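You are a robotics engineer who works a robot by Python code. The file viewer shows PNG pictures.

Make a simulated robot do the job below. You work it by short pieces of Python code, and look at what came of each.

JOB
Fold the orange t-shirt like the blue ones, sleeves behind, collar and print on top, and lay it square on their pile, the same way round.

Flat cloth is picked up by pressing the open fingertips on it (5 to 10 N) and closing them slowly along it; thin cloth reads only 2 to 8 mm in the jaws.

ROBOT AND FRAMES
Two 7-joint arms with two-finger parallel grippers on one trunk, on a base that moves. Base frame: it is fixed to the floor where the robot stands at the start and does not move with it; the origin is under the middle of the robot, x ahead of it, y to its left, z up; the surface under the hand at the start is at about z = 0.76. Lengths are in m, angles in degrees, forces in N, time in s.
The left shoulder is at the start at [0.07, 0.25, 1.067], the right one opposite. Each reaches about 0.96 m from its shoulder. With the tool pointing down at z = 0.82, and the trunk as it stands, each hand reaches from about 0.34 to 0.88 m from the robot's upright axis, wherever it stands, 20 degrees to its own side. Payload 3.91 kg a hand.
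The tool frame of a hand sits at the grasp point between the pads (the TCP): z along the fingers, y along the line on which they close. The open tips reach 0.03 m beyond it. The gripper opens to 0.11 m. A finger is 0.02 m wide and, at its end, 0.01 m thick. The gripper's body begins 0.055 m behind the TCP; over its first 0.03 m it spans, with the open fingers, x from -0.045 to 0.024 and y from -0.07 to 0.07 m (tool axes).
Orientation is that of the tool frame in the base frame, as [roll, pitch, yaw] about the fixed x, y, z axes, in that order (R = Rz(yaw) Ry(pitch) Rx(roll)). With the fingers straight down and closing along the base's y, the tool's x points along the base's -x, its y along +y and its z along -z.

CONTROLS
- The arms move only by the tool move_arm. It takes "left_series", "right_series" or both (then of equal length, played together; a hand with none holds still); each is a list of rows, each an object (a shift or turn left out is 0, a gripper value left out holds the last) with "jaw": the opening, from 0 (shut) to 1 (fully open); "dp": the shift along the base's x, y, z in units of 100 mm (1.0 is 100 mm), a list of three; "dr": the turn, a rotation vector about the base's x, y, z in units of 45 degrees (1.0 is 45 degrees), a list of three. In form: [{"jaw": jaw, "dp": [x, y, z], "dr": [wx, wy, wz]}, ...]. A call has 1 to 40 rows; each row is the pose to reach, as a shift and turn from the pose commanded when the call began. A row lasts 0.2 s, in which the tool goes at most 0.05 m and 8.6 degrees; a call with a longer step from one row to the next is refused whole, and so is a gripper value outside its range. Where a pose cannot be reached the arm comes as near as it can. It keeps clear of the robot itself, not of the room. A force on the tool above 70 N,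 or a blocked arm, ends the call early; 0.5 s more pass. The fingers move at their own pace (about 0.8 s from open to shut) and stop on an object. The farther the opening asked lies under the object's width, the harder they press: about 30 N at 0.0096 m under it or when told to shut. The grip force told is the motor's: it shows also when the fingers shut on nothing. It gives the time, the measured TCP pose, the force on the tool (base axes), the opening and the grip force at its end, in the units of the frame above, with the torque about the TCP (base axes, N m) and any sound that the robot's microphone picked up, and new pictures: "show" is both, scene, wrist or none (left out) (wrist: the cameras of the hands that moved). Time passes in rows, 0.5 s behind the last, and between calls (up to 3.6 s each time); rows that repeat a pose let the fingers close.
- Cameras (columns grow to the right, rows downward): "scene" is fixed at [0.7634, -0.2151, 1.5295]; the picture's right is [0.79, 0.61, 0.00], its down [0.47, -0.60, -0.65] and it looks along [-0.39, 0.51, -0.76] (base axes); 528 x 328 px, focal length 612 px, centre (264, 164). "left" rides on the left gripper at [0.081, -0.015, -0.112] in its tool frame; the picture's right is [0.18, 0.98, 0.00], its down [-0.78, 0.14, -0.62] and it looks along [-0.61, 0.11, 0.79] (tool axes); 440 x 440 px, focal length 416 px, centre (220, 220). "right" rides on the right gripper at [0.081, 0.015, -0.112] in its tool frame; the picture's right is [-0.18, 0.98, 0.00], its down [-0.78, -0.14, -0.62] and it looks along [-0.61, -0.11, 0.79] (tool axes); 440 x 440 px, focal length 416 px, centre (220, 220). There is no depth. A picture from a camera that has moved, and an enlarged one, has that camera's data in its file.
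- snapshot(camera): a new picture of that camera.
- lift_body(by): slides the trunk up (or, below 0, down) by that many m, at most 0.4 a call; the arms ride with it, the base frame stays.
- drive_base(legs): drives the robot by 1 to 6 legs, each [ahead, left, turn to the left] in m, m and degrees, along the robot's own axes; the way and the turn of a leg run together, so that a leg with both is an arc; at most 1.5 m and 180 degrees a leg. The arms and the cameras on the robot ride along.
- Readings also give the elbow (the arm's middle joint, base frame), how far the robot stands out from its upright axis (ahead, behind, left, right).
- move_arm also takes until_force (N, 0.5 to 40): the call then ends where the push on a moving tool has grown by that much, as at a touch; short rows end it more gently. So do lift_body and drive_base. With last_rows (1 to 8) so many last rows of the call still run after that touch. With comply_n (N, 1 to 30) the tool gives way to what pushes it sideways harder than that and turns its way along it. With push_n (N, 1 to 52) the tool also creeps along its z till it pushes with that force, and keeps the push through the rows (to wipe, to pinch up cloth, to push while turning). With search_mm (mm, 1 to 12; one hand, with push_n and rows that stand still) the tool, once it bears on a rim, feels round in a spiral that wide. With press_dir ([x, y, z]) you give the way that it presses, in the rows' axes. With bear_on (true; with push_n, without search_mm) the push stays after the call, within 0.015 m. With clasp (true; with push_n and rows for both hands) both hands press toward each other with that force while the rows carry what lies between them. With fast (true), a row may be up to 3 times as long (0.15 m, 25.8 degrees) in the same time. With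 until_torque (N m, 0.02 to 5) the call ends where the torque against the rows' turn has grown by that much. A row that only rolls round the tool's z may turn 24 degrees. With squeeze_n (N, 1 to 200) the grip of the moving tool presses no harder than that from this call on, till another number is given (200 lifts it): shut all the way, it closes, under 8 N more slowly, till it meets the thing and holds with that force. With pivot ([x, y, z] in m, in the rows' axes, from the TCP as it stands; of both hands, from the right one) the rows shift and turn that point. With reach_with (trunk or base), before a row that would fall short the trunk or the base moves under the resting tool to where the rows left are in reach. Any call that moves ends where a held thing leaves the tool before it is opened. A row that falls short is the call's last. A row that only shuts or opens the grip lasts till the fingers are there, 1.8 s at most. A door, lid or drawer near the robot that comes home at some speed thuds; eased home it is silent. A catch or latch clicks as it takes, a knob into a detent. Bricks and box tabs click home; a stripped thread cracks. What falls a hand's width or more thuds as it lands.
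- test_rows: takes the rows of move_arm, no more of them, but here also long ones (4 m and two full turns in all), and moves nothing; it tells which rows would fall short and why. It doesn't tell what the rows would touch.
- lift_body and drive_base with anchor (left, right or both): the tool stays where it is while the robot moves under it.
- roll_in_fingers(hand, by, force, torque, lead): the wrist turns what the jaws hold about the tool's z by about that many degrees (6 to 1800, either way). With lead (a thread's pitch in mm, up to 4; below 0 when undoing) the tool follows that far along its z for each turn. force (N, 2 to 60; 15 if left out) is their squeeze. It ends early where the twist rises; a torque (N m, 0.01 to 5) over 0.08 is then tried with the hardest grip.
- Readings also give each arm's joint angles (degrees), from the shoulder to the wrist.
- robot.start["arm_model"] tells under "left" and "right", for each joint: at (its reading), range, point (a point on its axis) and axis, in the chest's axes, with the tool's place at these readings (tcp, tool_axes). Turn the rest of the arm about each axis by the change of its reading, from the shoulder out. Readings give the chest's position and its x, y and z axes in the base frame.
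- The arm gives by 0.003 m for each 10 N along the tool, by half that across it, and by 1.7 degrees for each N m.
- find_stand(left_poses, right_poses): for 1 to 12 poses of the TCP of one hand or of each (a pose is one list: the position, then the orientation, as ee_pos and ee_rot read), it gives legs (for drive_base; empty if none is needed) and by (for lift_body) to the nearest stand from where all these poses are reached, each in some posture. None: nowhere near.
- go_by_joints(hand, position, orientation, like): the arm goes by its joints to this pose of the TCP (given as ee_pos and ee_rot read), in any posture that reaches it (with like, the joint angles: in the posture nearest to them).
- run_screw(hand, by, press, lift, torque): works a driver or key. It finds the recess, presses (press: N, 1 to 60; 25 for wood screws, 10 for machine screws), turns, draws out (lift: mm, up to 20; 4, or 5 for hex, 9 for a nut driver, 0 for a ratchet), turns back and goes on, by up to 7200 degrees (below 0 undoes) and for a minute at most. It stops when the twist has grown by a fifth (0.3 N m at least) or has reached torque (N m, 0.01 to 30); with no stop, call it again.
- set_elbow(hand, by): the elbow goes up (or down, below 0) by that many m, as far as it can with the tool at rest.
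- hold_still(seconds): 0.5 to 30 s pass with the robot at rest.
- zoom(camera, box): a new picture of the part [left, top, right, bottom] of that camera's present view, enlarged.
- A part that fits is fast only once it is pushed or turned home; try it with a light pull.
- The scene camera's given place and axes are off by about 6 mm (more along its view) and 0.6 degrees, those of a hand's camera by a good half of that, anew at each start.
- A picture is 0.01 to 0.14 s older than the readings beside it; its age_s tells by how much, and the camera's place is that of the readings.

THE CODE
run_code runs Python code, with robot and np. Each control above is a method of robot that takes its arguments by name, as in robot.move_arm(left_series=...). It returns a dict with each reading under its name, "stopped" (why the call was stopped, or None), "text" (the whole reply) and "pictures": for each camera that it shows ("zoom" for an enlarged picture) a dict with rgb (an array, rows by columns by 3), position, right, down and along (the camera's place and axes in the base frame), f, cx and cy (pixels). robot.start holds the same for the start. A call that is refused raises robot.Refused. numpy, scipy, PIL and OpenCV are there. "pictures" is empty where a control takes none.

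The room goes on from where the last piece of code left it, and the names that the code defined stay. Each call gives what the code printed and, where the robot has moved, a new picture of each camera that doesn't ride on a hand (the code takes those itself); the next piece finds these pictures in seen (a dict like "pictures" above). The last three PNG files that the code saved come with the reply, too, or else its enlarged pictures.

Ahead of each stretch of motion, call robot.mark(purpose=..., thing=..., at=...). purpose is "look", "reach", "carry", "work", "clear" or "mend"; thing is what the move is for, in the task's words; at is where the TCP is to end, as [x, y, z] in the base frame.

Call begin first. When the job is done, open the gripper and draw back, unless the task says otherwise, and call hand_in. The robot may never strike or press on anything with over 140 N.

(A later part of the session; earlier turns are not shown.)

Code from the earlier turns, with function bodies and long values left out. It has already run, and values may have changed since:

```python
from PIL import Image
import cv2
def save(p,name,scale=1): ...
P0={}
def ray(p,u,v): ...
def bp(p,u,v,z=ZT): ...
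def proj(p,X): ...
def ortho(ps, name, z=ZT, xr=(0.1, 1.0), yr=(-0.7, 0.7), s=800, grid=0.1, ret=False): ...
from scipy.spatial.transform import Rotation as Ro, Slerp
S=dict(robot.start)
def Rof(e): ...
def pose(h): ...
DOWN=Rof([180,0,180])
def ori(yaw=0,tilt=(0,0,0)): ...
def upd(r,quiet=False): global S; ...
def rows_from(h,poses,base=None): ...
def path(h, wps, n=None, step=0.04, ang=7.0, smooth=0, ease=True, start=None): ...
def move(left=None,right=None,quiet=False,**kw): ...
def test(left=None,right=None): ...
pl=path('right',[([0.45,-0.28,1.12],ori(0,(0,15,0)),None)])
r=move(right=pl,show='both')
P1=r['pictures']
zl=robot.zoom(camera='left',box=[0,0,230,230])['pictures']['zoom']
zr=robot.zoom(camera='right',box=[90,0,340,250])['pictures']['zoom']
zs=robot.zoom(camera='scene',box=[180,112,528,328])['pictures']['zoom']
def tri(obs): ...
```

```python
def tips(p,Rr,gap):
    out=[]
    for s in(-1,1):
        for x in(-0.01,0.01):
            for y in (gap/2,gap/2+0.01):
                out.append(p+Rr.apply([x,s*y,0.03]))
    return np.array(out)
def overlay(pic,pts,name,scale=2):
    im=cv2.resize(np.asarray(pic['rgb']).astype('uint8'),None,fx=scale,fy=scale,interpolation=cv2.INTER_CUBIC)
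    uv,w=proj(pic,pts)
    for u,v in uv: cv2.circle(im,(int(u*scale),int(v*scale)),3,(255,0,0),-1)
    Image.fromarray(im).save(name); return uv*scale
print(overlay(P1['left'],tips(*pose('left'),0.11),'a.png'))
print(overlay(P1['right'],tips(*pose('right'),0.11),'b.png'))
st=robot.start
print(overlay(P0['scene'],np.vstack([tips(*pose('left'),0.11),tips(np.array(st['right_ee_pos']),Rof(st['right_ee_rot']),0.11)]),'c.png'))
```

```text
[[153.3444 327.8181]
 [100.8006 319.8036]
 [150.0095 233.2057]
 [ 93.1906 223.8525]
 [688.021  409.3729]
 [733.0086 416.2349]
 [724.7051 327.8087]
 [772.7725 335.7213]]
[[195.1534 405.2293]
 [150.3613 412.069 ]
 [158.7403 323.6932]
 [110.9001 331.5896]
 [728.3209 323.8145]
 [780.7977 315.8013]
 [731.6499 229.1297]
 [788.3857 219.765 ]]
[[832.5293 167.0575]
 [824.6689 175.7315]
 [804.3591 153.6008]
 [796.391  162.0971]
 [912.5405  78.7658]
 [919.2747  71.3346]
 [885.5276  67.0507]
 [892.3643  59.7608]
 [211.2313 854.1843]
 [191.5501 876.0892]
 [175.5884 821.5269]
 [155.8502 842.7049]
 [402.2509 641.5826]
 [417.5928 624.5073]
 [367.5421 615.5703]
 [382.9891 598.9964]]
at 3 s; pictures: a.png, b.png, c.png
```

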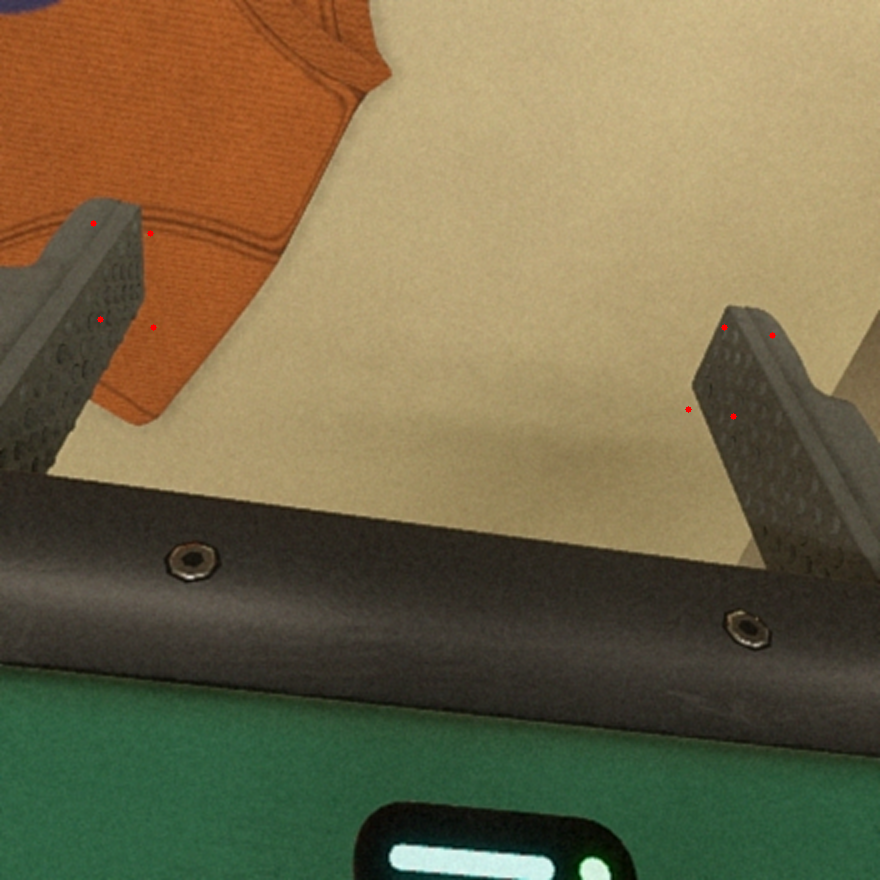

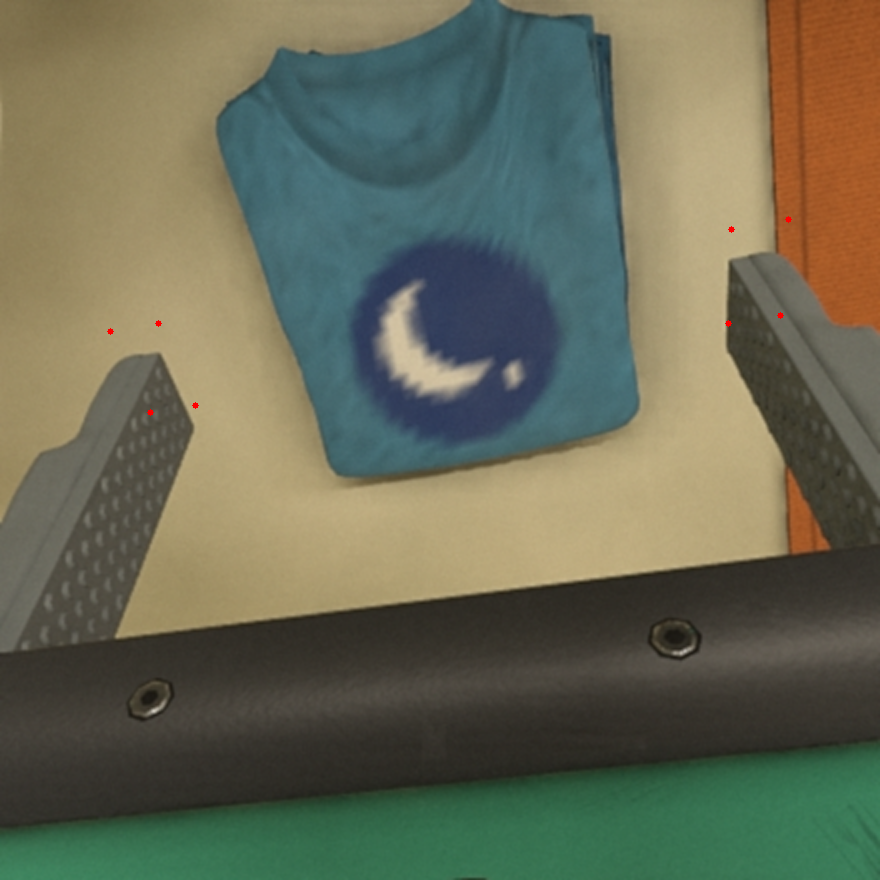

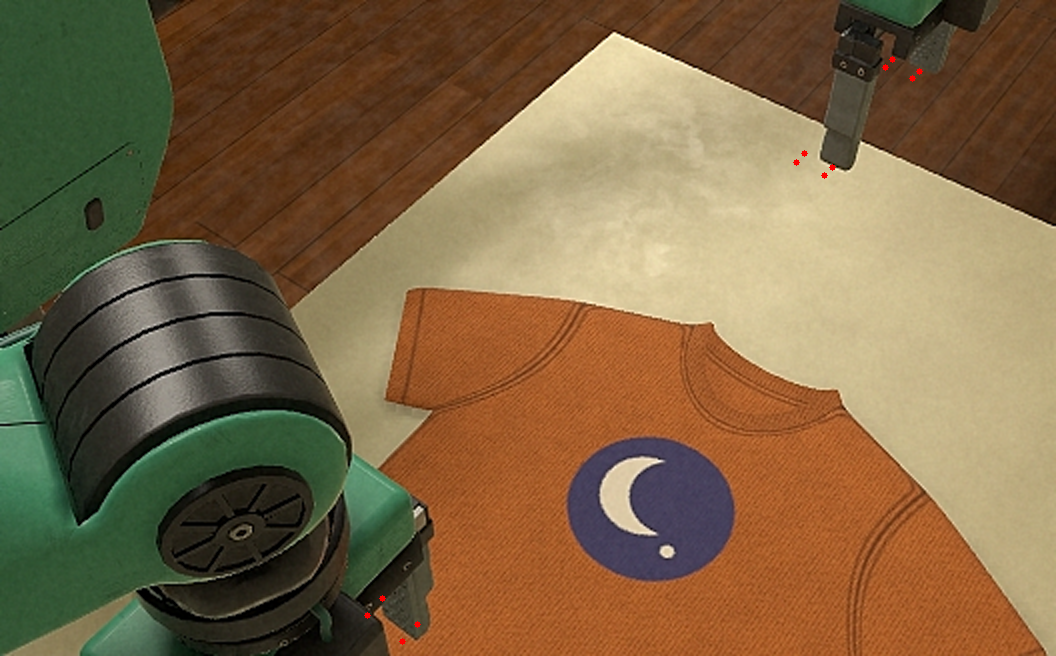

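```python
from scipy.optimize import least_squares
CAL={c:np.zeros(6) for c in('scene','left','right')}
def cor(p,c,cal=None):
    d=(cal or CAL)[c]; B=np.stack([p['right'],p['down'],p['along']],1)
    B2=B@Ro.from_rotvec(d[3:]).as_matrix()
    return dict(p,position=np.array(p['position'])+B@d[:3],right=B2[:,0],down=B2[:,1],along=B2[:,2])
pl_,Rl_=pose('left');pr_,Rr_=pose('right')
known=[]
for (x,y),uv in zip([(0.01,-0.055),(-0.01,-0.055),(0.01,0.055),(-0.01,0.055)],[(141,207),(145,302),(727,307),(693,385)]): known.append(('left',P1['left'],pl_+Rl_.apply([x,y,0.03]),np.array(uv)/2,1.5))
for (x,y),uv in zip([(0.01,-0.055),(-0.01,-0.055),(0.01,0.055),(-0.01,0.055)],[(160,354),(193,428),(729,261),(728,349)]): known.append(('right',P1['right'],pr_+Rr_.apply([x,y,0.03]),np.array(uv)/2,1.5))
known.append(('scene',P0['scene'],pl_+Rl_.apply([0,-0.062,0.03]),np.array([836,165])/2,3))
known.append(('scene',P0['scene'],np.array(st['right_ee_pos'])+Rof(st['right_ee_rot']).apply([-0.01,0.055,0.03]),np.array([417,639])/2,4))
ties=[[('left',zl,750/2,142/2),('scene',zs,725/2,253/2)],[('left',zl,545/2,482/2),('scene',zs,855/2,409/2)],[('left',zl,302/2,800/2),('scene',zs,1037/2,648/2)]]
def res(v):
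    cal={'scene':v[:6],'left':v[6:12],'right':v[12:18]};z=v[18];r=[]
    r+=list(v[:3]/np.array([.006,.006,.01]))+list(v[3:6]/np.radians(.6))
    for o in(6,12): r+=list(v[o:o+3]/.0035)+list(v[o+3:o+6]/np.radians(.35))
    r.append((z-0.76)/0.006)
    for c,p,X,uv,s in known: r+=list((proj(cor(p,c,cal),X)[0]-uv)/s)
    for t in ties:
        a,b=[bp(cor(p,c,cal),u,v_,z) for c,p,u,v_ in t]; r+=list((a-b)[:2]/0.004)
    return np.array(r)
sol=least_squares(res,np.r_[np.zeros(18),0.76],x_scale=0.005)
v=sol.x;CAL={'scene':v[:6],'left':v[6:12],'right':v[12:18]};print(CAL,v[18],np.round(sol.fun,1))
ZT=v[18]
Zs=cor(zs,'scene')
for n,(u,w) in dict(colN=(534,150),colF=(725,253),seamN=(340,121),seamF=(855,409),cuffN=(72,101),cuffN2=(38,267),pit=(107,286),disc=(441,433)).items(): print(n,bp(Zs,u/2,w/2,ZT))
print('edge',bp(cor(P1['scene'],'scene'),98,327,ZT))
R0c=cor(P0['right'],'right');R1c=cor(P1['right'],'right')
print('hem far corner',bp(R0c,506/2,312/2,ZT),bp(R0c,725/2,272/2,ZT),'hem',bp(R1c,768/2,0,ZT),bp(R1c,790/2,552/2,ZT))
print('dot',tri([(R0c,93/2,68/2),(cor(zr,'right'),587/2,659/2)]))
# arm model
AM=robot.start['arm_model']
def fk(h,q,full=False):
    m=AM[h];Rm=np.eye(3);t=np.zeros(3);pts=[]
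    for i in range(7):
        p=np.array(m['point'][i]);pts.append(Rm@p+t)
        Ri=Ro.from_rotvec(np.array(m['axis'][i])*np.radians(q[i]-m['at'][i])).as_matrix()
        t=Rm@(p-Ri@p)+t;Rm=Rm@Ri
    C=np.array(S['chest axes']).T;c=np.array(S['chest position'])
    P=C@(Rm@np.array(m['tcp'])+t)+c;Rt=Ro.from_matrix(C@Rm@np.array(m['tool_axes']).T)
    if full: return P,Rt,np.array([C@p+c for p in pts])
    return P,Rt
def ik(h,p,Rr,q0,w=0.002):
    rg=np.array(AM[h]['range']);q0=np.clip(np.array(q0,float),rg[:,0]+3.1,rg[:,1]-3.1)
    def f(q):
        P,Rt=fk(h,q);return np.r_[(P-p)*100,(Rt*Rr.inv()).as_rotvec()*30,(q-q0)*w]
    s=least_squares(f,q0,bounds=(rg[:,0]+3,rg[:,1]-3));return s.x,np.linalg.norm(s.fun[:6])
print(fk('right',S['right_joint angles'])[0],fk('right',S['right_joint angles'])[1].as_euler('xyz',degrees=True))
qr=np.array(S['right_joint angles']);ql=np.array(S['left_joint angles'])
qf=qr.copy();qf[4]+=180;qf[5]*=-1;qf[6]+=180
for name,h,q0,p,o in [('R+90','right',qr,[0.445,-0.09,0.79],ori(90)),('R+90f','right',qf,[0.445,-0.09,0.79],ori(90)),('R-90','right',qr,[0.445,-0.09,0.79],ori(-90)),('L-90','left',ql,[0.43,0.35,0.79],ori(-90)),('L+90','left',ql,[0.43,0.35,0.79],ori(90))]:
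    q,e=ik(h,np.array(p),o,q0);print(name,np.round(q),round(e,2),fk(h,q,True)[2][3])
```

```text
{'scene': array([-0.0014,  0.0018,  0.0063,  0.0019, -0.015 , -0.0016]), 'left': array([ 0.0004,  0.0032,  0.0029, -0.0062,  0.0002, -0.0004]), 'right': array([ 0.0001, -0.005 , -0.0005,  0.0018,  0.0002,  0.0003])} 0.7560669068088113 [-0.2  0.3  0.6  0.2 -1.4 -0.2  0.1  0.9  0.8 -1.   0.  -0.1  0.  -1.4
 -0.2  0.3  0.   0.  -0.7  0.2 -0.5  0.2  0.6  0.4 -1.  -0.9  1.1 -0.4
 -1.   0.7  0.9  0.2 -0.7 -0.5  0.7  0.2 -0.1  0.6  0.5 -0.2 -0.4 -0.5
  0.5 -0.4 -0.3]
colN [0.4666 0.3915 0.7561]
colF [0.5829 0.3925 0.7561]
seamN [0.3707 0.344  0.7561]
seamF [0.6791 0.3468 0.7561]
cuffN [0.2436 0.2645 0.7561]
cuffN2 [0.3072 0.1673 0.7561]
pit [0.3435 0.18   0.7561]
disc [0.5286 0.2125 0.7561]
edge [ 0.3519 -0.0691  0.7561]
hem far corner [ 0.7244 -0.1054  0.7561] [0.7209 0.0193 0.7561] hem [ 0.3792 -0.1128  0.7561] [ 0.7126 -0.1063  0.7561]
dot (array([ 0.5502, -0.2706,  0.7879]), array([0.0006, 0.0006]))
[ 0.4444 -0.2816  1.1224] [ 179.7153  -14.8907 -179.9031]
R+90 [ 119.   15. -139.  124.  -90.   43. -169.] 2.88 [ 0.4174 -0.3382  1.2447]
R+90f [  95.   31. -111.  120.   85.  -72.   -1.] 0.0 [ 0.4203 -0.4417  1.0937]
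R-90 [  91.   33. -105.  120.  -97.   77.   -1.] 0.0 [ 0.4169 -0.4496  1.0652]
L-90 [ 108.   71. -126.  126.   83.  -71.  -36.] 0.0 [0.2102 0.6228 1.1006]
L+90 [ 104.   72. -122.  126.   83.  -73.  144.] 0.0 [0.2077 0.6244 1.0922]
at 3 s; pictures: none, as the robot has not moved
```

```python
def T(lw,rw):
    n=max(len(lw),len(rw))
    return test(left=[(np.array(p),o,0.35) for p,o in lw],right=[(np.array(p),o,0.35) for p,o in rw])
print('both cameras toward +x')
_=T([([0.43,0.345,0.80],ori(-90)),([0.63,0.14,0.9],ori(-175)),([0.63,0.14,0.79],ori(-178)),([0.61,0.14,0.79],ori(-178)),([0.60,0.14,0.79],ori(-178)),([0.59,0.14,0.79],ori(-178))],
  [([0.445,-0.09,0.80],ori(-90)),([0.45,0.14,0.9],ori(-175)),([0.45,0.14,0.79],ori(-178)),([0.45,0.14,0.79],ori(-178)),([0.45,0.14,0.79],ori(-178)),([0.45,0.14,0.79],ori(-178))])
print('back to back')
_=T([([0.43,0.345,0.80],ori(-90)),([0.63,0.14,0.9],ori(-175)),([0.63,0.14,0.79],ori(-178)),([0.61,0.14,0.79],ori(-178)),([0.60,0.14,0.79],ori(-178)),([0.59,0.14,0.79],ori(-178))],
  [([0.445,-0.09,0.80],ori(0)),([0.45,0.14,0.9],ori(0)),([0.45,0.14,0.79],ori(2)),([0.45,0.14,0.79],ori(2)),([0.45,0.14,0.79],ori(2)),([0.45,0.14,0.79],ori(2))])
qg,_=ik('right',np.array([0.445,-0.09,0.90]),ori(92),qf);print(qg)
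for t in np.linspace(0,1,11):
    P,Rt=fk('right',qr+(qg-qr)*t);print(round(t,1),P,Rt.apply([0,0,1]))
```

```text
both cameras toward +x
every row is in reach
back to back
every row is in reach
[ 103.1094   33.4438 -100.5266  121.9934   97.6714  -81.5879   -5.031 ]
0.0 [ 0.4444 -0.2816  1.1224] [-0.257   0.0045 -0.9664]
0.1 [ 0.4324 -0.1903  1.1197] [-0.342   0.3634 -0.8666]
0.2 [ 0.4245 -0.1102  1.1421] [-0.3945  0.667  -0.632 ]
0.3 [ 0.4346 -0.0487  1.1753] [-0.3416  0.8767 -0.3387]
0.4 [ 0.467  -0.0077  1.1994] [-0.1606  0.9826 -0.0929]
0.5 [0.5138 0.0144 1.1964] [0.1069 0.9942 0.0099]
0.6 [0.5576 0.0204 1.1581] [ 0.3694  0.9262 -0.0752]
0.7 [0.5791 0.0122 1.0896] [ 0.5242  0.7887 -0.3212]
0.8 [ 0.5652 -0.0095  1.0086] [ 0.5029  0.5849 -0.6364]
0.9 [ 0.5159 -0.0444  0.9386] [ 0.3042  0.3177 -0.8981]
1.0 [ 0.445 -0.09   0.9  ] [-0. -0. -1.]
at 3 s; pictures: scene
```

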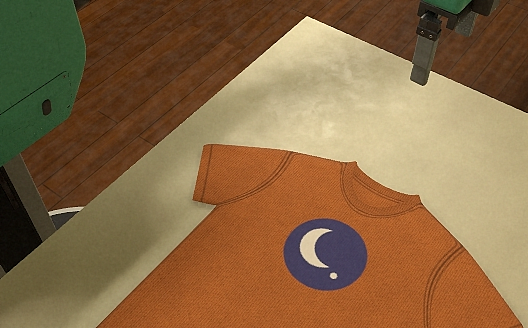

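```python
for ry in (-178,2):
  for sp in (0.13,0.11,0.09,0.05):
    print(ry,sp,end=' ')
    _=T([([0.43,0.345,0.80],ori(-90)),([0.66,0.14,0.9],ori(-175)),([0.66,0.14,0.79],ori(-178)),([0.45+sp,0.14,0.79],ori(-178))],
      [([0.445,-0.09,0.80],ori(-90 if ry<0 else 0)),([0.45,0.14,0.9],ori(ry)),([0.45,0.14,0.79],ori(ry)),([0.45,0.14,0.79],ori(ry))])
```

```text
-178 0.13 every row is in reach
-178 0.11 left hand would fall short: row 4 (row 4: the arm would meet the other arm; short by 0.016 m and 0.0 degrees; another posture of the arm reaches the last pose; with reach_with the robot looks for a place from which the rows are in reach)
-178 0.09 left hand would fall short: row 4 (row 4: the arm would meet the other arm; short by 0.036 m and 0.0 degrees; another posture of the arm reaches the last pose; with reach_with the robot looks for a place from which the rows are in reach)
-178 0.05 left hand would fall short: row 4 (row 4: the arm would meet the other arm; short by 0.076 m and 0.0 degrees; another posture of the arm reaches the last pose; with reach_with the robot looks for a place from which the rows are in reach)
2 0.13 every row is in reach
2 0.11 every row is in reach
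2 0.09 every row is in reach
2 0.05 left hand would fall short: row 4 (row 4: the arm would meet the other arm; short by 0.032 m and 0.0 degrees; another posture of the arm reaches the last pose; with reach_with the robot looks for a place from which the rows are in reach)
at 3 s; pictures: scene
```

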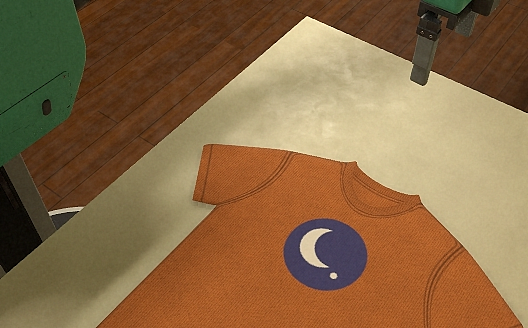

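```python
JO=0.05/0.11
gl=np.array([0.428,0.343,0.85]);gr=np.array([0.445,-0.092,0.85])
n=16
pl=path('left',[(gl,ori(-88),JO)],n=n);pr=path('right',[(gr,ori(-88),JO)],n=n)
test(left=pl,right=pr)
robot.mark(purpose='reach',thing='orange t-shirt, near fold line at shoulder and hem',at=[0.428,0.343,0.786])
r=move(left=pl,right=pr,show='both')
P2=r['pictures']
def look(P,name,xr,yr,s=1600,z=None,cams=('left','right'),grid=0.05):
    ortho([dict(cor(P[c],c),vmax=(330 if c=='scene' else 290)) for c in cams],name,z=ZT if z is None else z,xr=xr,yr=yr,s=s,grid=grid)
def pair(P,name,scale=1.6):
    a=np.hstack([np.asarray(P[c]['rgb']).astype('uint8')[:340] for c in('left','right')]); Image.fromarray(a).resize((int(a.shape[1]*scale),int(a.shape[0]*scale)),Image.LANCZOS).save(name)
pair(P2,'w.png')
look(P2,'o1.png',(0.25,0.65),(-0.3,0.5))
print(S['left_joint angles'],S['right_joint angles'])
```

```text
every row is in reach
t 7.0 stopped None
  left [0.4268, 0.3426, 0.8512] [-180.0, 0.0, 92.2] F [0.0, 0.0, -0.4] gap 0.0498 g 0.0 elb [0.1971, 0.628, 1.1051]
  right [0.445, -0.0921, 0.8508] [-179.8, 0.3, 92.1] F [0.0, 0.3, -0.1] gap 0.0502 g 0.2 elb [0.403, -0.421, 1.209]
   ["left joints allow a turn about the tool's z of: [130.0, -200.0]", "right joints allow a turn about the tool's z of: [190.0, -160.0]"]
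[110.9, 73.3, -117.6, 129.5, 89.6, -80.3, -33.0] [114.7, 27.7, -121.3, 122.7, -80.5, 63.1, -5.5]
at 7 s; pictures: scene, w.png, o1.png
```

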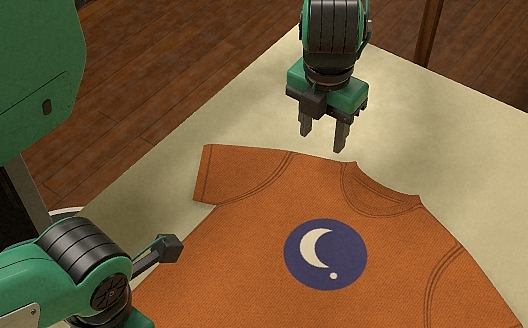

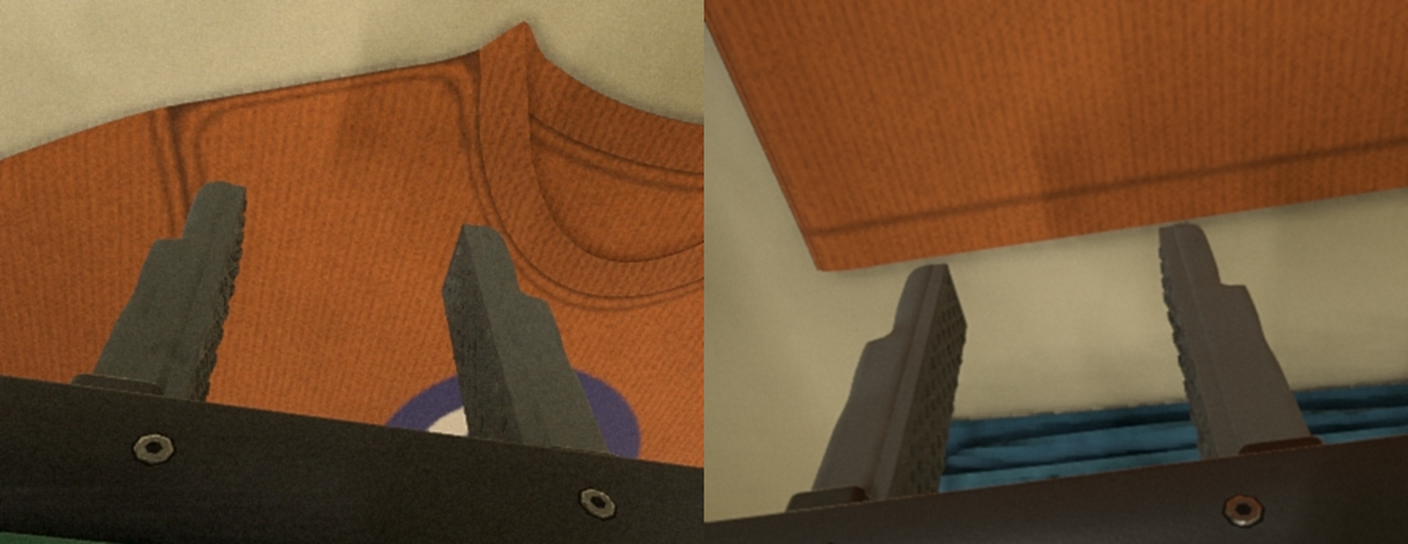

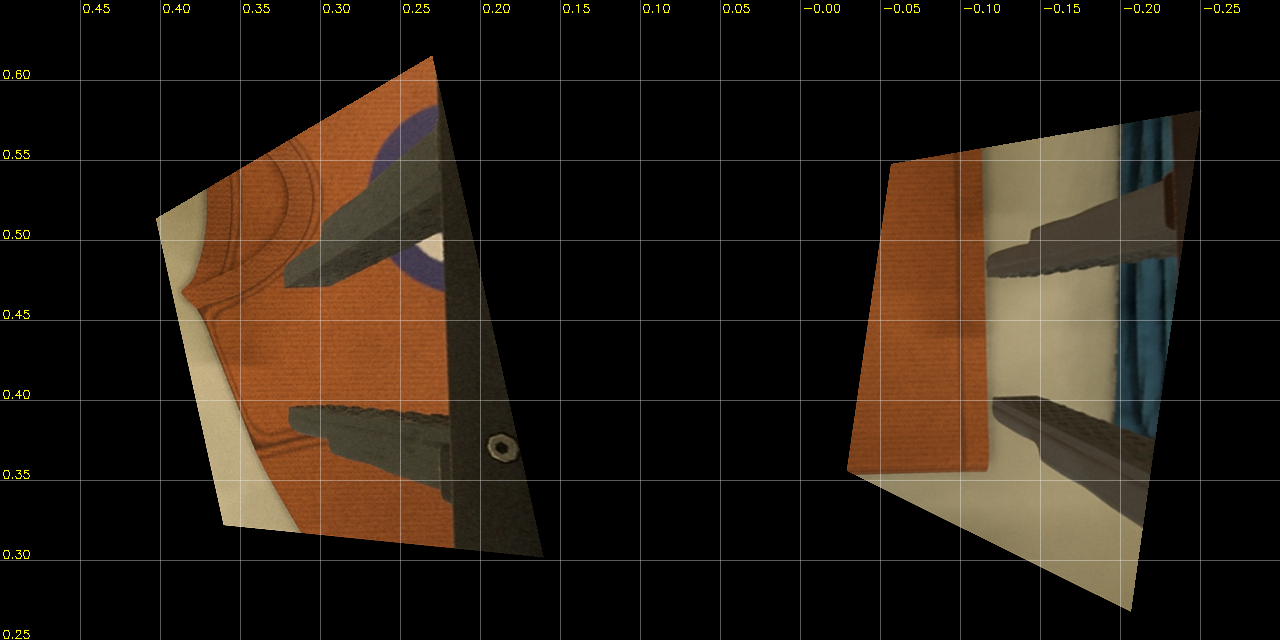

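```python
gl=np.array([0.428,0.340,0.797]);gr=np.array([0.442,-0.098,0.797])
robot.mark(purpose='reach',thing='orange t-shirt, near fold line at shoulder and hem',at=[0.428,0.340,0.787])
r=move(left=path('left',[(gl,ori(-88),JO)],n=4),right=path('right',[(gr,ori(-88),JO)],n=4),quiet=True)
gl[2]=gr[2]=0.780
r=move(left=path('left',[(gl,ori(-88),JO)],n=6,ease=False),right=path('right',[(gr,ori(-88),JO)],n=6,ease=False),until_force=3,show='wrist')
pair(r['pictures'],'w.png')
```

```text
t 9.4 stopped stopped in row 3 (right hand): the force on the tool changed by as much as was asked; the commanded pose now lies on the row's line, as far along as the tool got
  left [0.4284, 0.3397, 0.7931] [-179.9, 0.1, 91.7] F [-0.1, -0.2, -0.2] gap 0.0498 g 0.0 elb [0.213, 0.6231, 1.094]
  right [0.4414, -0.0977, 0.793] [180.0, 0.2, 91.6] F [0.0, -0.1, 1.1] gap 0.0502 g 0.1 elb [0.418, -0.4141, 1.177]
   ["left joints allow a turn about the tool's z of: [140.0, -200.0]", "right joints allow a turn about the tool's z of: [170.0, -170.0]", "stopped in row 3 (right hand): the force on the tool changed by as much as was asked; the commanded pose now lies on the row's line, as far along as the tool got"]
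at 9 s; pictures: scene, w.png
```

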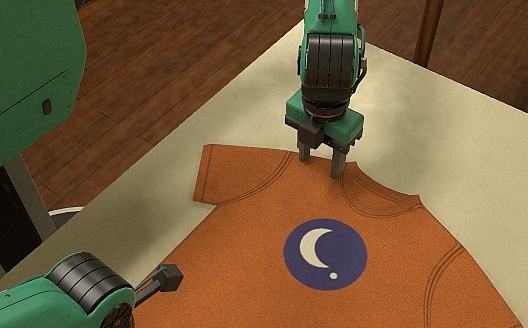

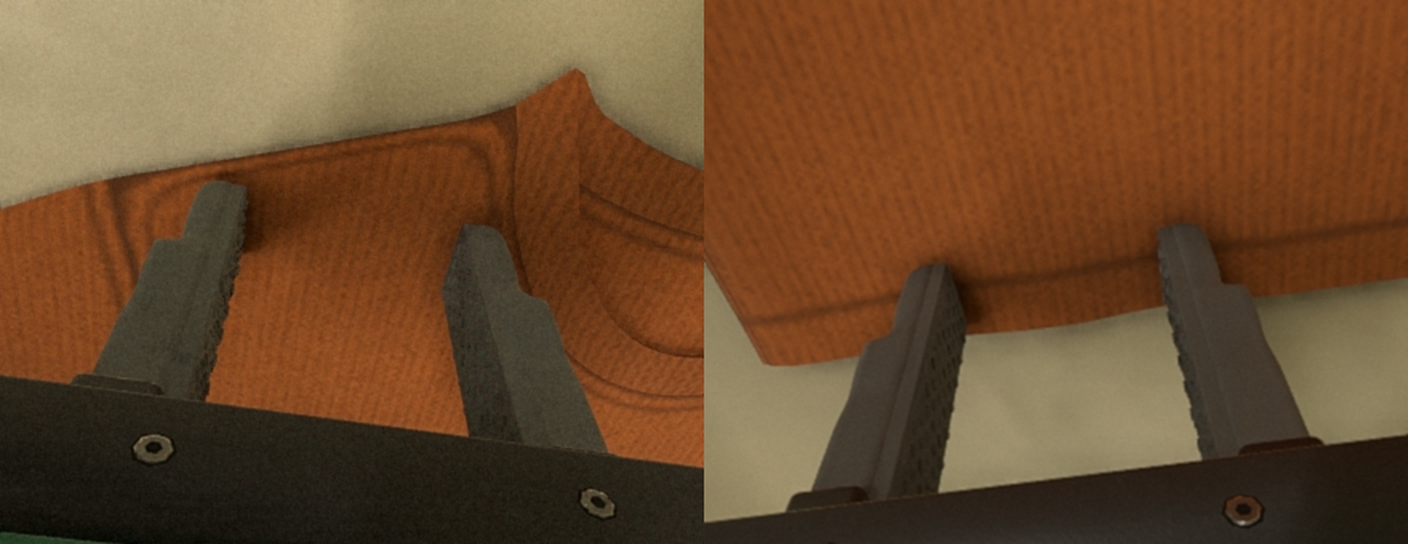

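```python
def pinch_rows(j0,hold=5,n=10):
    return [{'jaw':float(j0)}]*hold+[{'jaw':float(j0*(1-(i+1)/n))} for i in range(n)]+[{'jaw':0.0}]*2
robot.mark(purpose='reach',thing='orange t-shirt, pinch the fold line',at=[0.428,0.340,0.791])
r=upd(robot.move_arm(left_series=pinch_rows(JO),right_series=pinch_rows(JO),push_n=7,show='wrist'))
pair(r['pictures'],'w.png')
```

```text
t 34.0 stopped None
  left [0.4281, 0.3391, 0.789] [179.9, 0.2, 91.8] F [0.2, 0.7, 7.1] gap 0.006 g 3.1 elb [0.2141, 0.6229, 1.0909]
  right [0.4415, -0.0974, 0.7922] [179.8, 0.2, 91.9] F [0.2, -0.3, 7.2] gap 0.0058 g 4.1 elb [0.419, -0.4141, 1.1749]
   ["left joints allow a turn about the tool's z of: [140.0, -200.0]", "right joints allow a turn about the tool's z of: [170.0, -170.0]"]
at 34 s; pictures: scene, w.png
```

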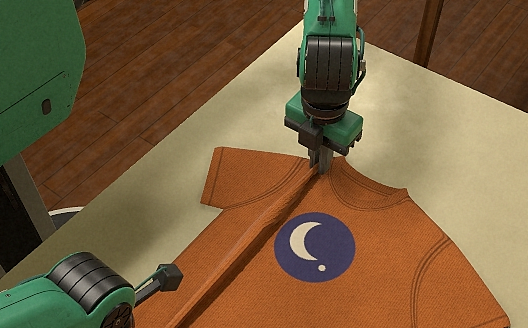

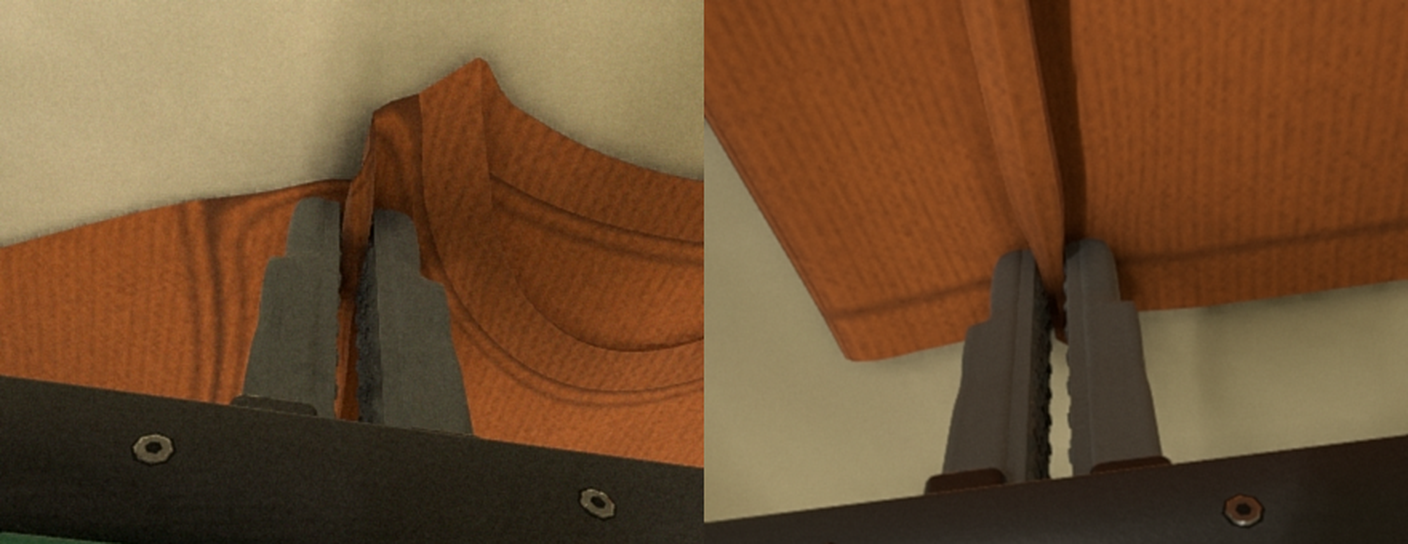

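```python
r=robot.snapshot(camera='left');print(r['text'])
r=upd(robot.hold_still(seconds=0.5))
```

```text
taken
t 34.5 stopped None
  left [0.4281, 0.3391, 0.789] [179.9, 0.2, 91.8] F [0.2, 0.7, 7.1] gap 0.006 g 3.3 elb [0.2141, 0.6229, 1.0909]
  right [0.4415, -0.0974, 0.7922] [179.8, 0.2, 91.9] F [0.2, -0.4, 7.1] gap 0.0058 g 4.5 elb [0.419, -0.4141, 1.1749]
at 35 s; pictures: scene
```

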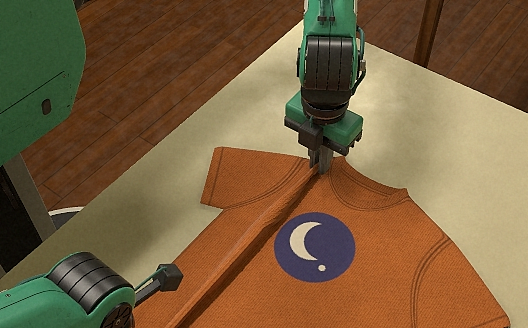

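```python
r=upd(robot.move_arm(left_series=[{'jaw':0.0}]*2,right_series=[{'jaw':0.0}]*2,squeeze_n=30,show='wrist'))
pair(r['pictures'],'w.png')
```

```text
t 35.0 stopped None
  left [0.4281, 0.3391, 0.789] [179.9, 0.2, 91.8] F [0.2, 0.7, 7.1] gap 0.006 g 3.8 elb [0.2141, 0.6229, 1.0909]
  right [0.4415, -0.0974, 0.7922] [179.8, 0.2, 91.9] F [0.2, -0.4, 7.1] gap 0.0058 g 3.8 elb [0.419, -0.4141, 1.1749]
   ["left joints allow a turn about the tool's z of: [140.0, -200.0]", "right joints allow a turn about the tool's z of: [170.0, -170.0]"]
at 35 s; pictures: scene, w.png
```

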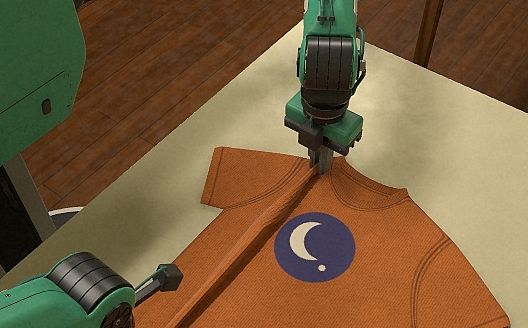

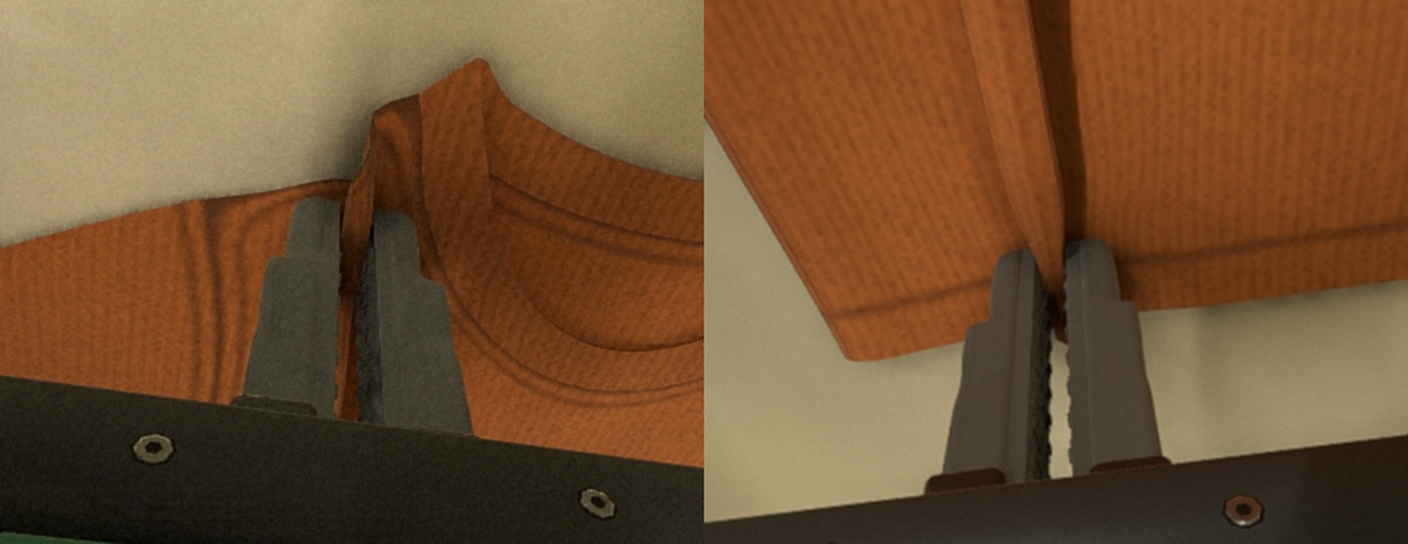

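```python
robot.mark(purpose='mend',thing='orange t-shirt, firm up the pinch',at=[0.428,0.340,0.790])
rows=[{'jaw':0.0135/0.11},{'jaw':0.0},{'jaw':0.0}]
r=upd(robot.move_arm(left_series=rows,right_series=rows,squeeze_n=200,show='wrist'))
pair(r['pictures'],'w.png')
```

```text
t 46.2 stopped None
  left [0.4283, 0.3391, 0.7902] [-179.9, 0.4, 91.8] F [0.2, -0.4, 0.6] gap 0.005 g 4.2 elb [0.2128, 0.6231, 1.0909]
  right [0.4417, -0.0969, 0.7926] [-180.0, 0.4, 91.9] F [0.0, 0.3, 1.7] gap 0.0044 g 6.0 elb [0.419, -0.413, 1.176]
   ["left joints allow a turn about the tool's z of: [140.0, -200.0]", "right joints allow a turn about the tool's z of: [170.0, -170.0]"]
at 46 s; pictures: scene, w.png
```

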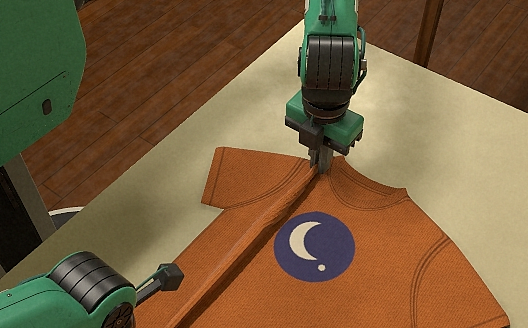

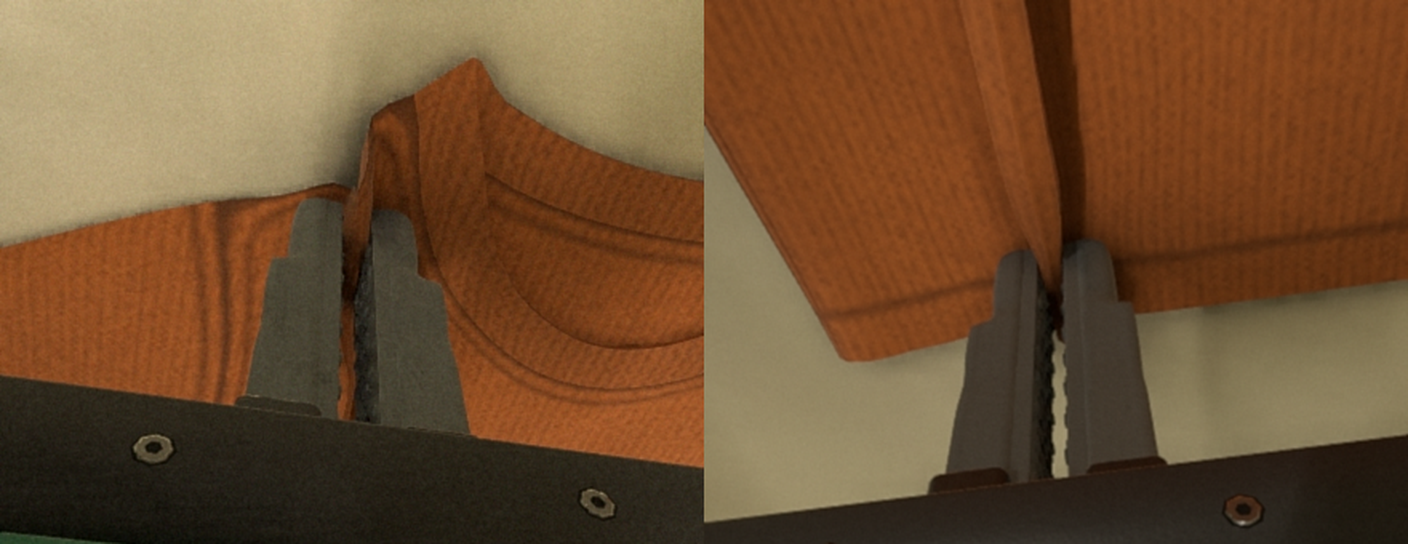

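```python
robot.mark(purpose='work',thing='orange t-shirt, lift by the near fold line',at=[0.44,0.341,0.89])
r=move(left=path('left',[([0.440,0.341,0.888],ori(-88),0)],n=7),right=path('right',[([0.452,-0.098,0.891],ori(-88),0)],n=7),show='wrist')
pair(r['pictures'],'w.png')
```

```text
t 48.2 stopped None
  left [0.4399, 0.342, 0.8849] [180.0, -0.1, 92.3] F [0.3, -0.9, -0.3] gap 0.005 g 3.2 elb [0.2021, 0.626, 1.1112]
  right [0.452, -0.0993, 0.8883] [179.9, -0.3, 91.8] F [-0.2, 1.1, -0.4] gap 0.0044 g 5.2 elb [0.3871, -0.438, 1.2232]
   ["left joints allow a turn about the tool's z of: [130.0, -200.0]", "right joints allow a turn about the tool's z of: [200.0, -160.0]"]
at 48 s; pictures: scene, w.png
```

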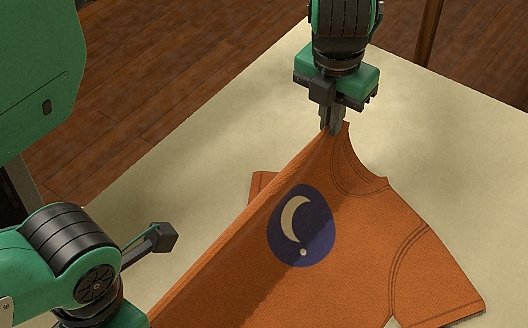

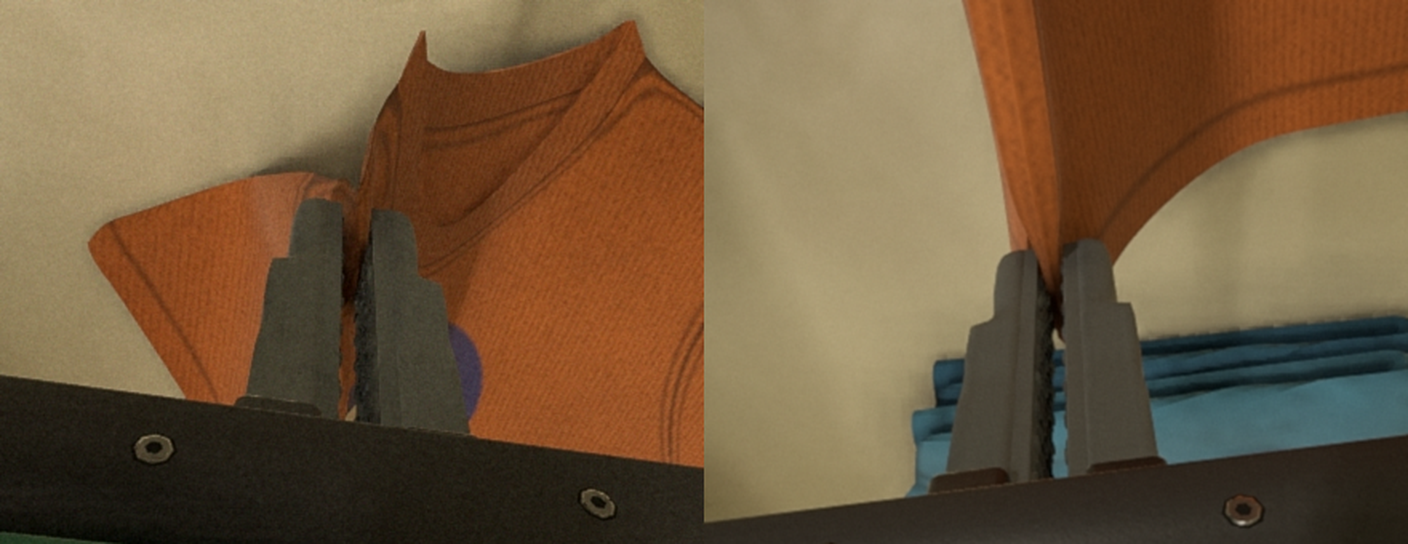

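```python
YL,YR=0.392,-0.050
def both(wps,n=None,yl=None,yr=None,**kw):
    # wps: (x,z,tilt)
    yl=YL if yl is None else yl; yr=YR if yr is None else yr
    a=path('left',[([x,yl,z-0.0025],ori(-90,(0,-t,0)),0) for x,z,t in wps],n=n,**kw)
    b=path('right',[([x,yr,z],ori(-90,(0,-t,0)),0) for x,z,t in wps],n=len(a),**kw)
    return dict(left=a,right=b)
test(**both([(0.45,1.17,0),(0.67,0.97,0),(0.55,0.87,20),(0.46,0.795,40)],n=40))
robot.mark(purpose='work',thing='orange t-shirt, lift by the near fold line',at=[0.45,YL,1.17])
r=move(**both([(0.46,1.05,0),(0.45,1.17,0)],n=14,smooth=2),show='both')
P3=r['pictures'];pair(P3,'w.png');save(P3['scene'],'s.png',2)
```

```text
every row is in reach
t 52.7 stopped None
  left [0.4498, 0.3918, 1.1669] [-179.9, -0.2, 89.8] F [0.2, -0.9, -0.1] gap 0.005 g 4.3 elb [0.198, 0.608, 1.1918]
  right [0.4506, -0.0502, 1.17] [180.0, -0.2, 90.2] F [0.0, 1.2, -0.2] gap 0.0044 g 5.0 elb [0.329, -0.402, 1.3321]
   ["left joints allow a turn about the tool's z of: [120.0, -230.0]", "right joints allow a turn about the tool's z of: [220.0, -170.0]"]
at 53 s; pictures: scene, w.png, s.png
```

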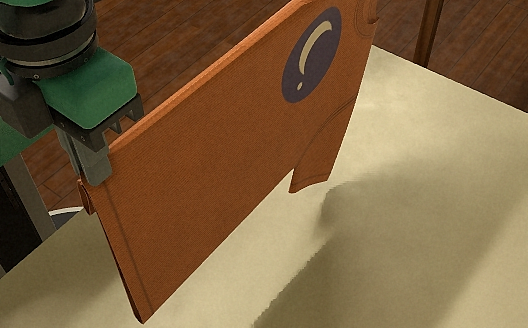

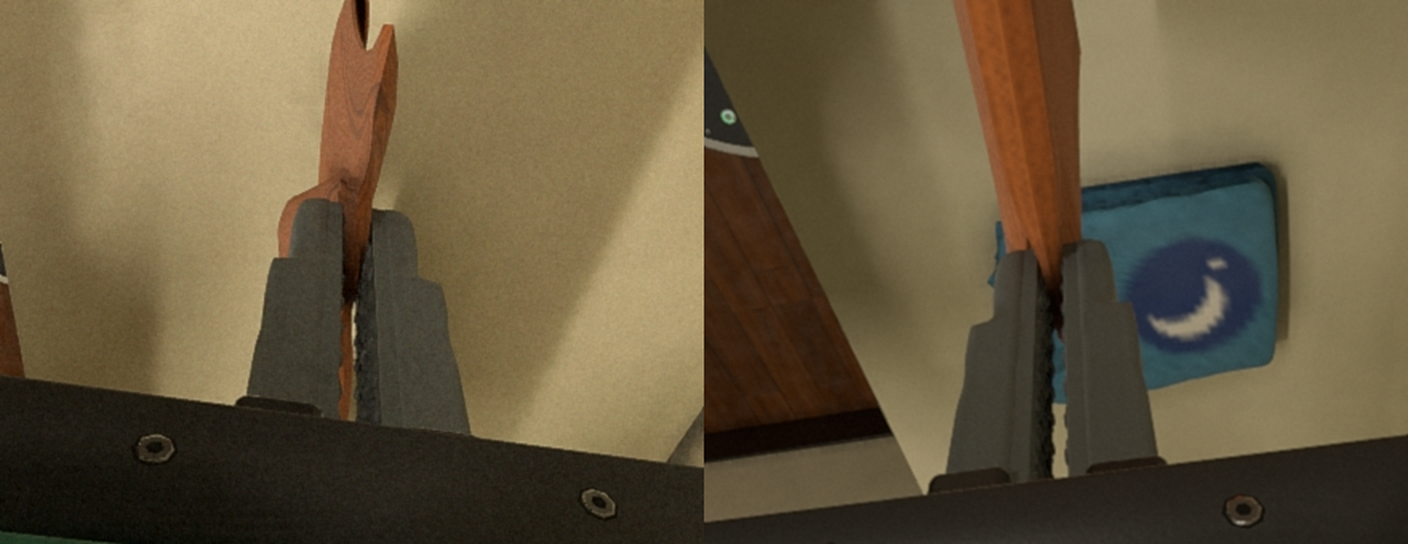

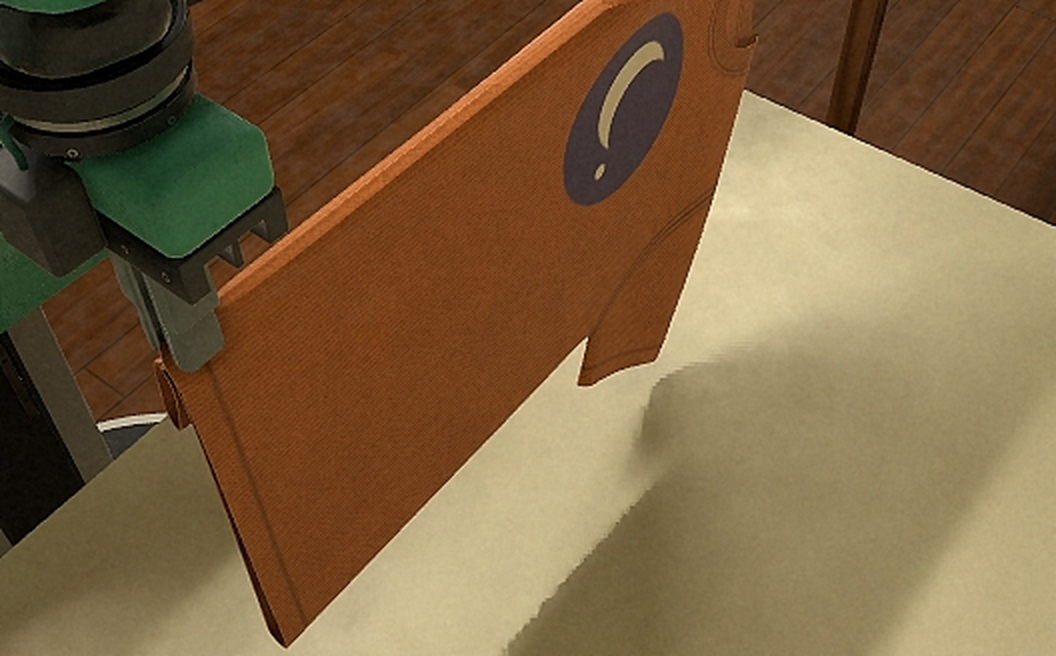

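```python
def bpx(p,u,v,x):
    o,d=ray(p,u,v); return o+d*(x-o[0])/d[0]
def bpy(p,u,v,y):
    o,d=ray(p,u,v); return o+d*(y-o[1])/d[1]
Sc=cor(P3['scene'],'scene')
for n,(u,v) in dict(hemcorner=(287,648),pit=(588,338),cuff1=(580,385),cuff2=(657,361),flapcorner=(183,430),dot=(599,171)).items(): print(n,bpx(Sc,u/2,v/2,0.45))
print('hem corner on y=-0.068',bpy(Sc,287/2,648/2,-0.068),bpy(Sc,183/2,430/2,-0.068))
print(overlay(Sc,tips(*pose('right'),0.0044),'c.png'))
```

```text
hemcorner [ 0.45   -0.0552  0.8677]
pit [0.45   0.2367 0.8703]
cuff1 [0.45   0.2291 0.8247]
cuff2 [0.45   0.3368 0.7466]
flapcorner [ 0.45   -0.0667  1.0954]
dot [0.45   0.2409 1.023 ]
hem corner on y=-0.068 [ 0.475  -0.068   0.9205] [ 0.4528 -0.068   1.0992]
[[168.0244 353.5549]
 [151.6894 342.0036]
 [204.9333 323.7612]
 [188.6269 312.6738]
 [175.2965 358.6974]
 [192.0208 370.5239]
 [212.1912 328.6961]
 [228.8785 340.0424]]
at 53 s; pictures: c.png
```

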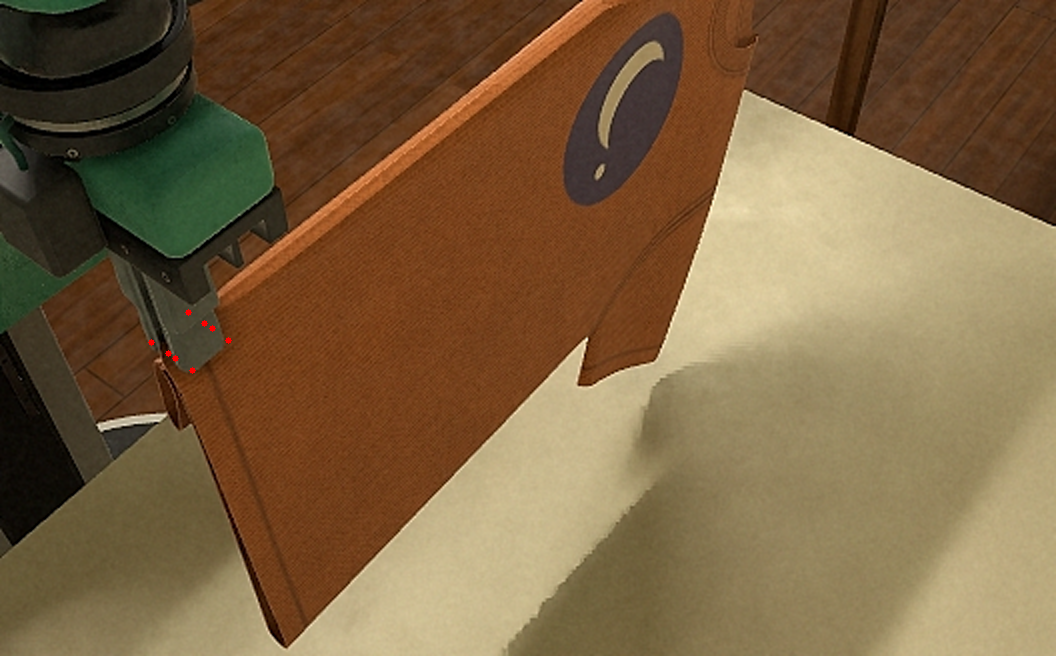

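```python
robot.mark(purpose='work',thing='orange t-shirt, lay the far sleeve and side face down',at=[0.685,YL,0.968])
r=move(**both([(0.48,1.147,0),(0.585,1.05,0),(0.685,0.968,0)],n=20,smooth=1),show='both')
P4=r['pictures'];pair(P4,'w.png');save(P4['scene'],'s.png',2)
```

```text
t 57.3 stopped None
  left [0.6844, 0.3917, 0.9651] [179.7, 0.0, 89.8] F [0.2, -0.7, -0.6] gap 0.005 g 4.0 elb [0.337, 0.5351, 1.1531]
  right [0.6848, -0.0502, 0.9674] [180.0, -0.1, 90.3] F [-0.2, 0.9, -0.2] gap 0.0044 g 5.0 elb [0.438, -0.3299, 1.202]
   ["left joints allow a turn about the tool's z of: [100.0, -240.0]", "right joints allow a turn about the tool's z of: [220.0, -130.0]"]
at 57 s; pictures: scene, w.png, s.png
```

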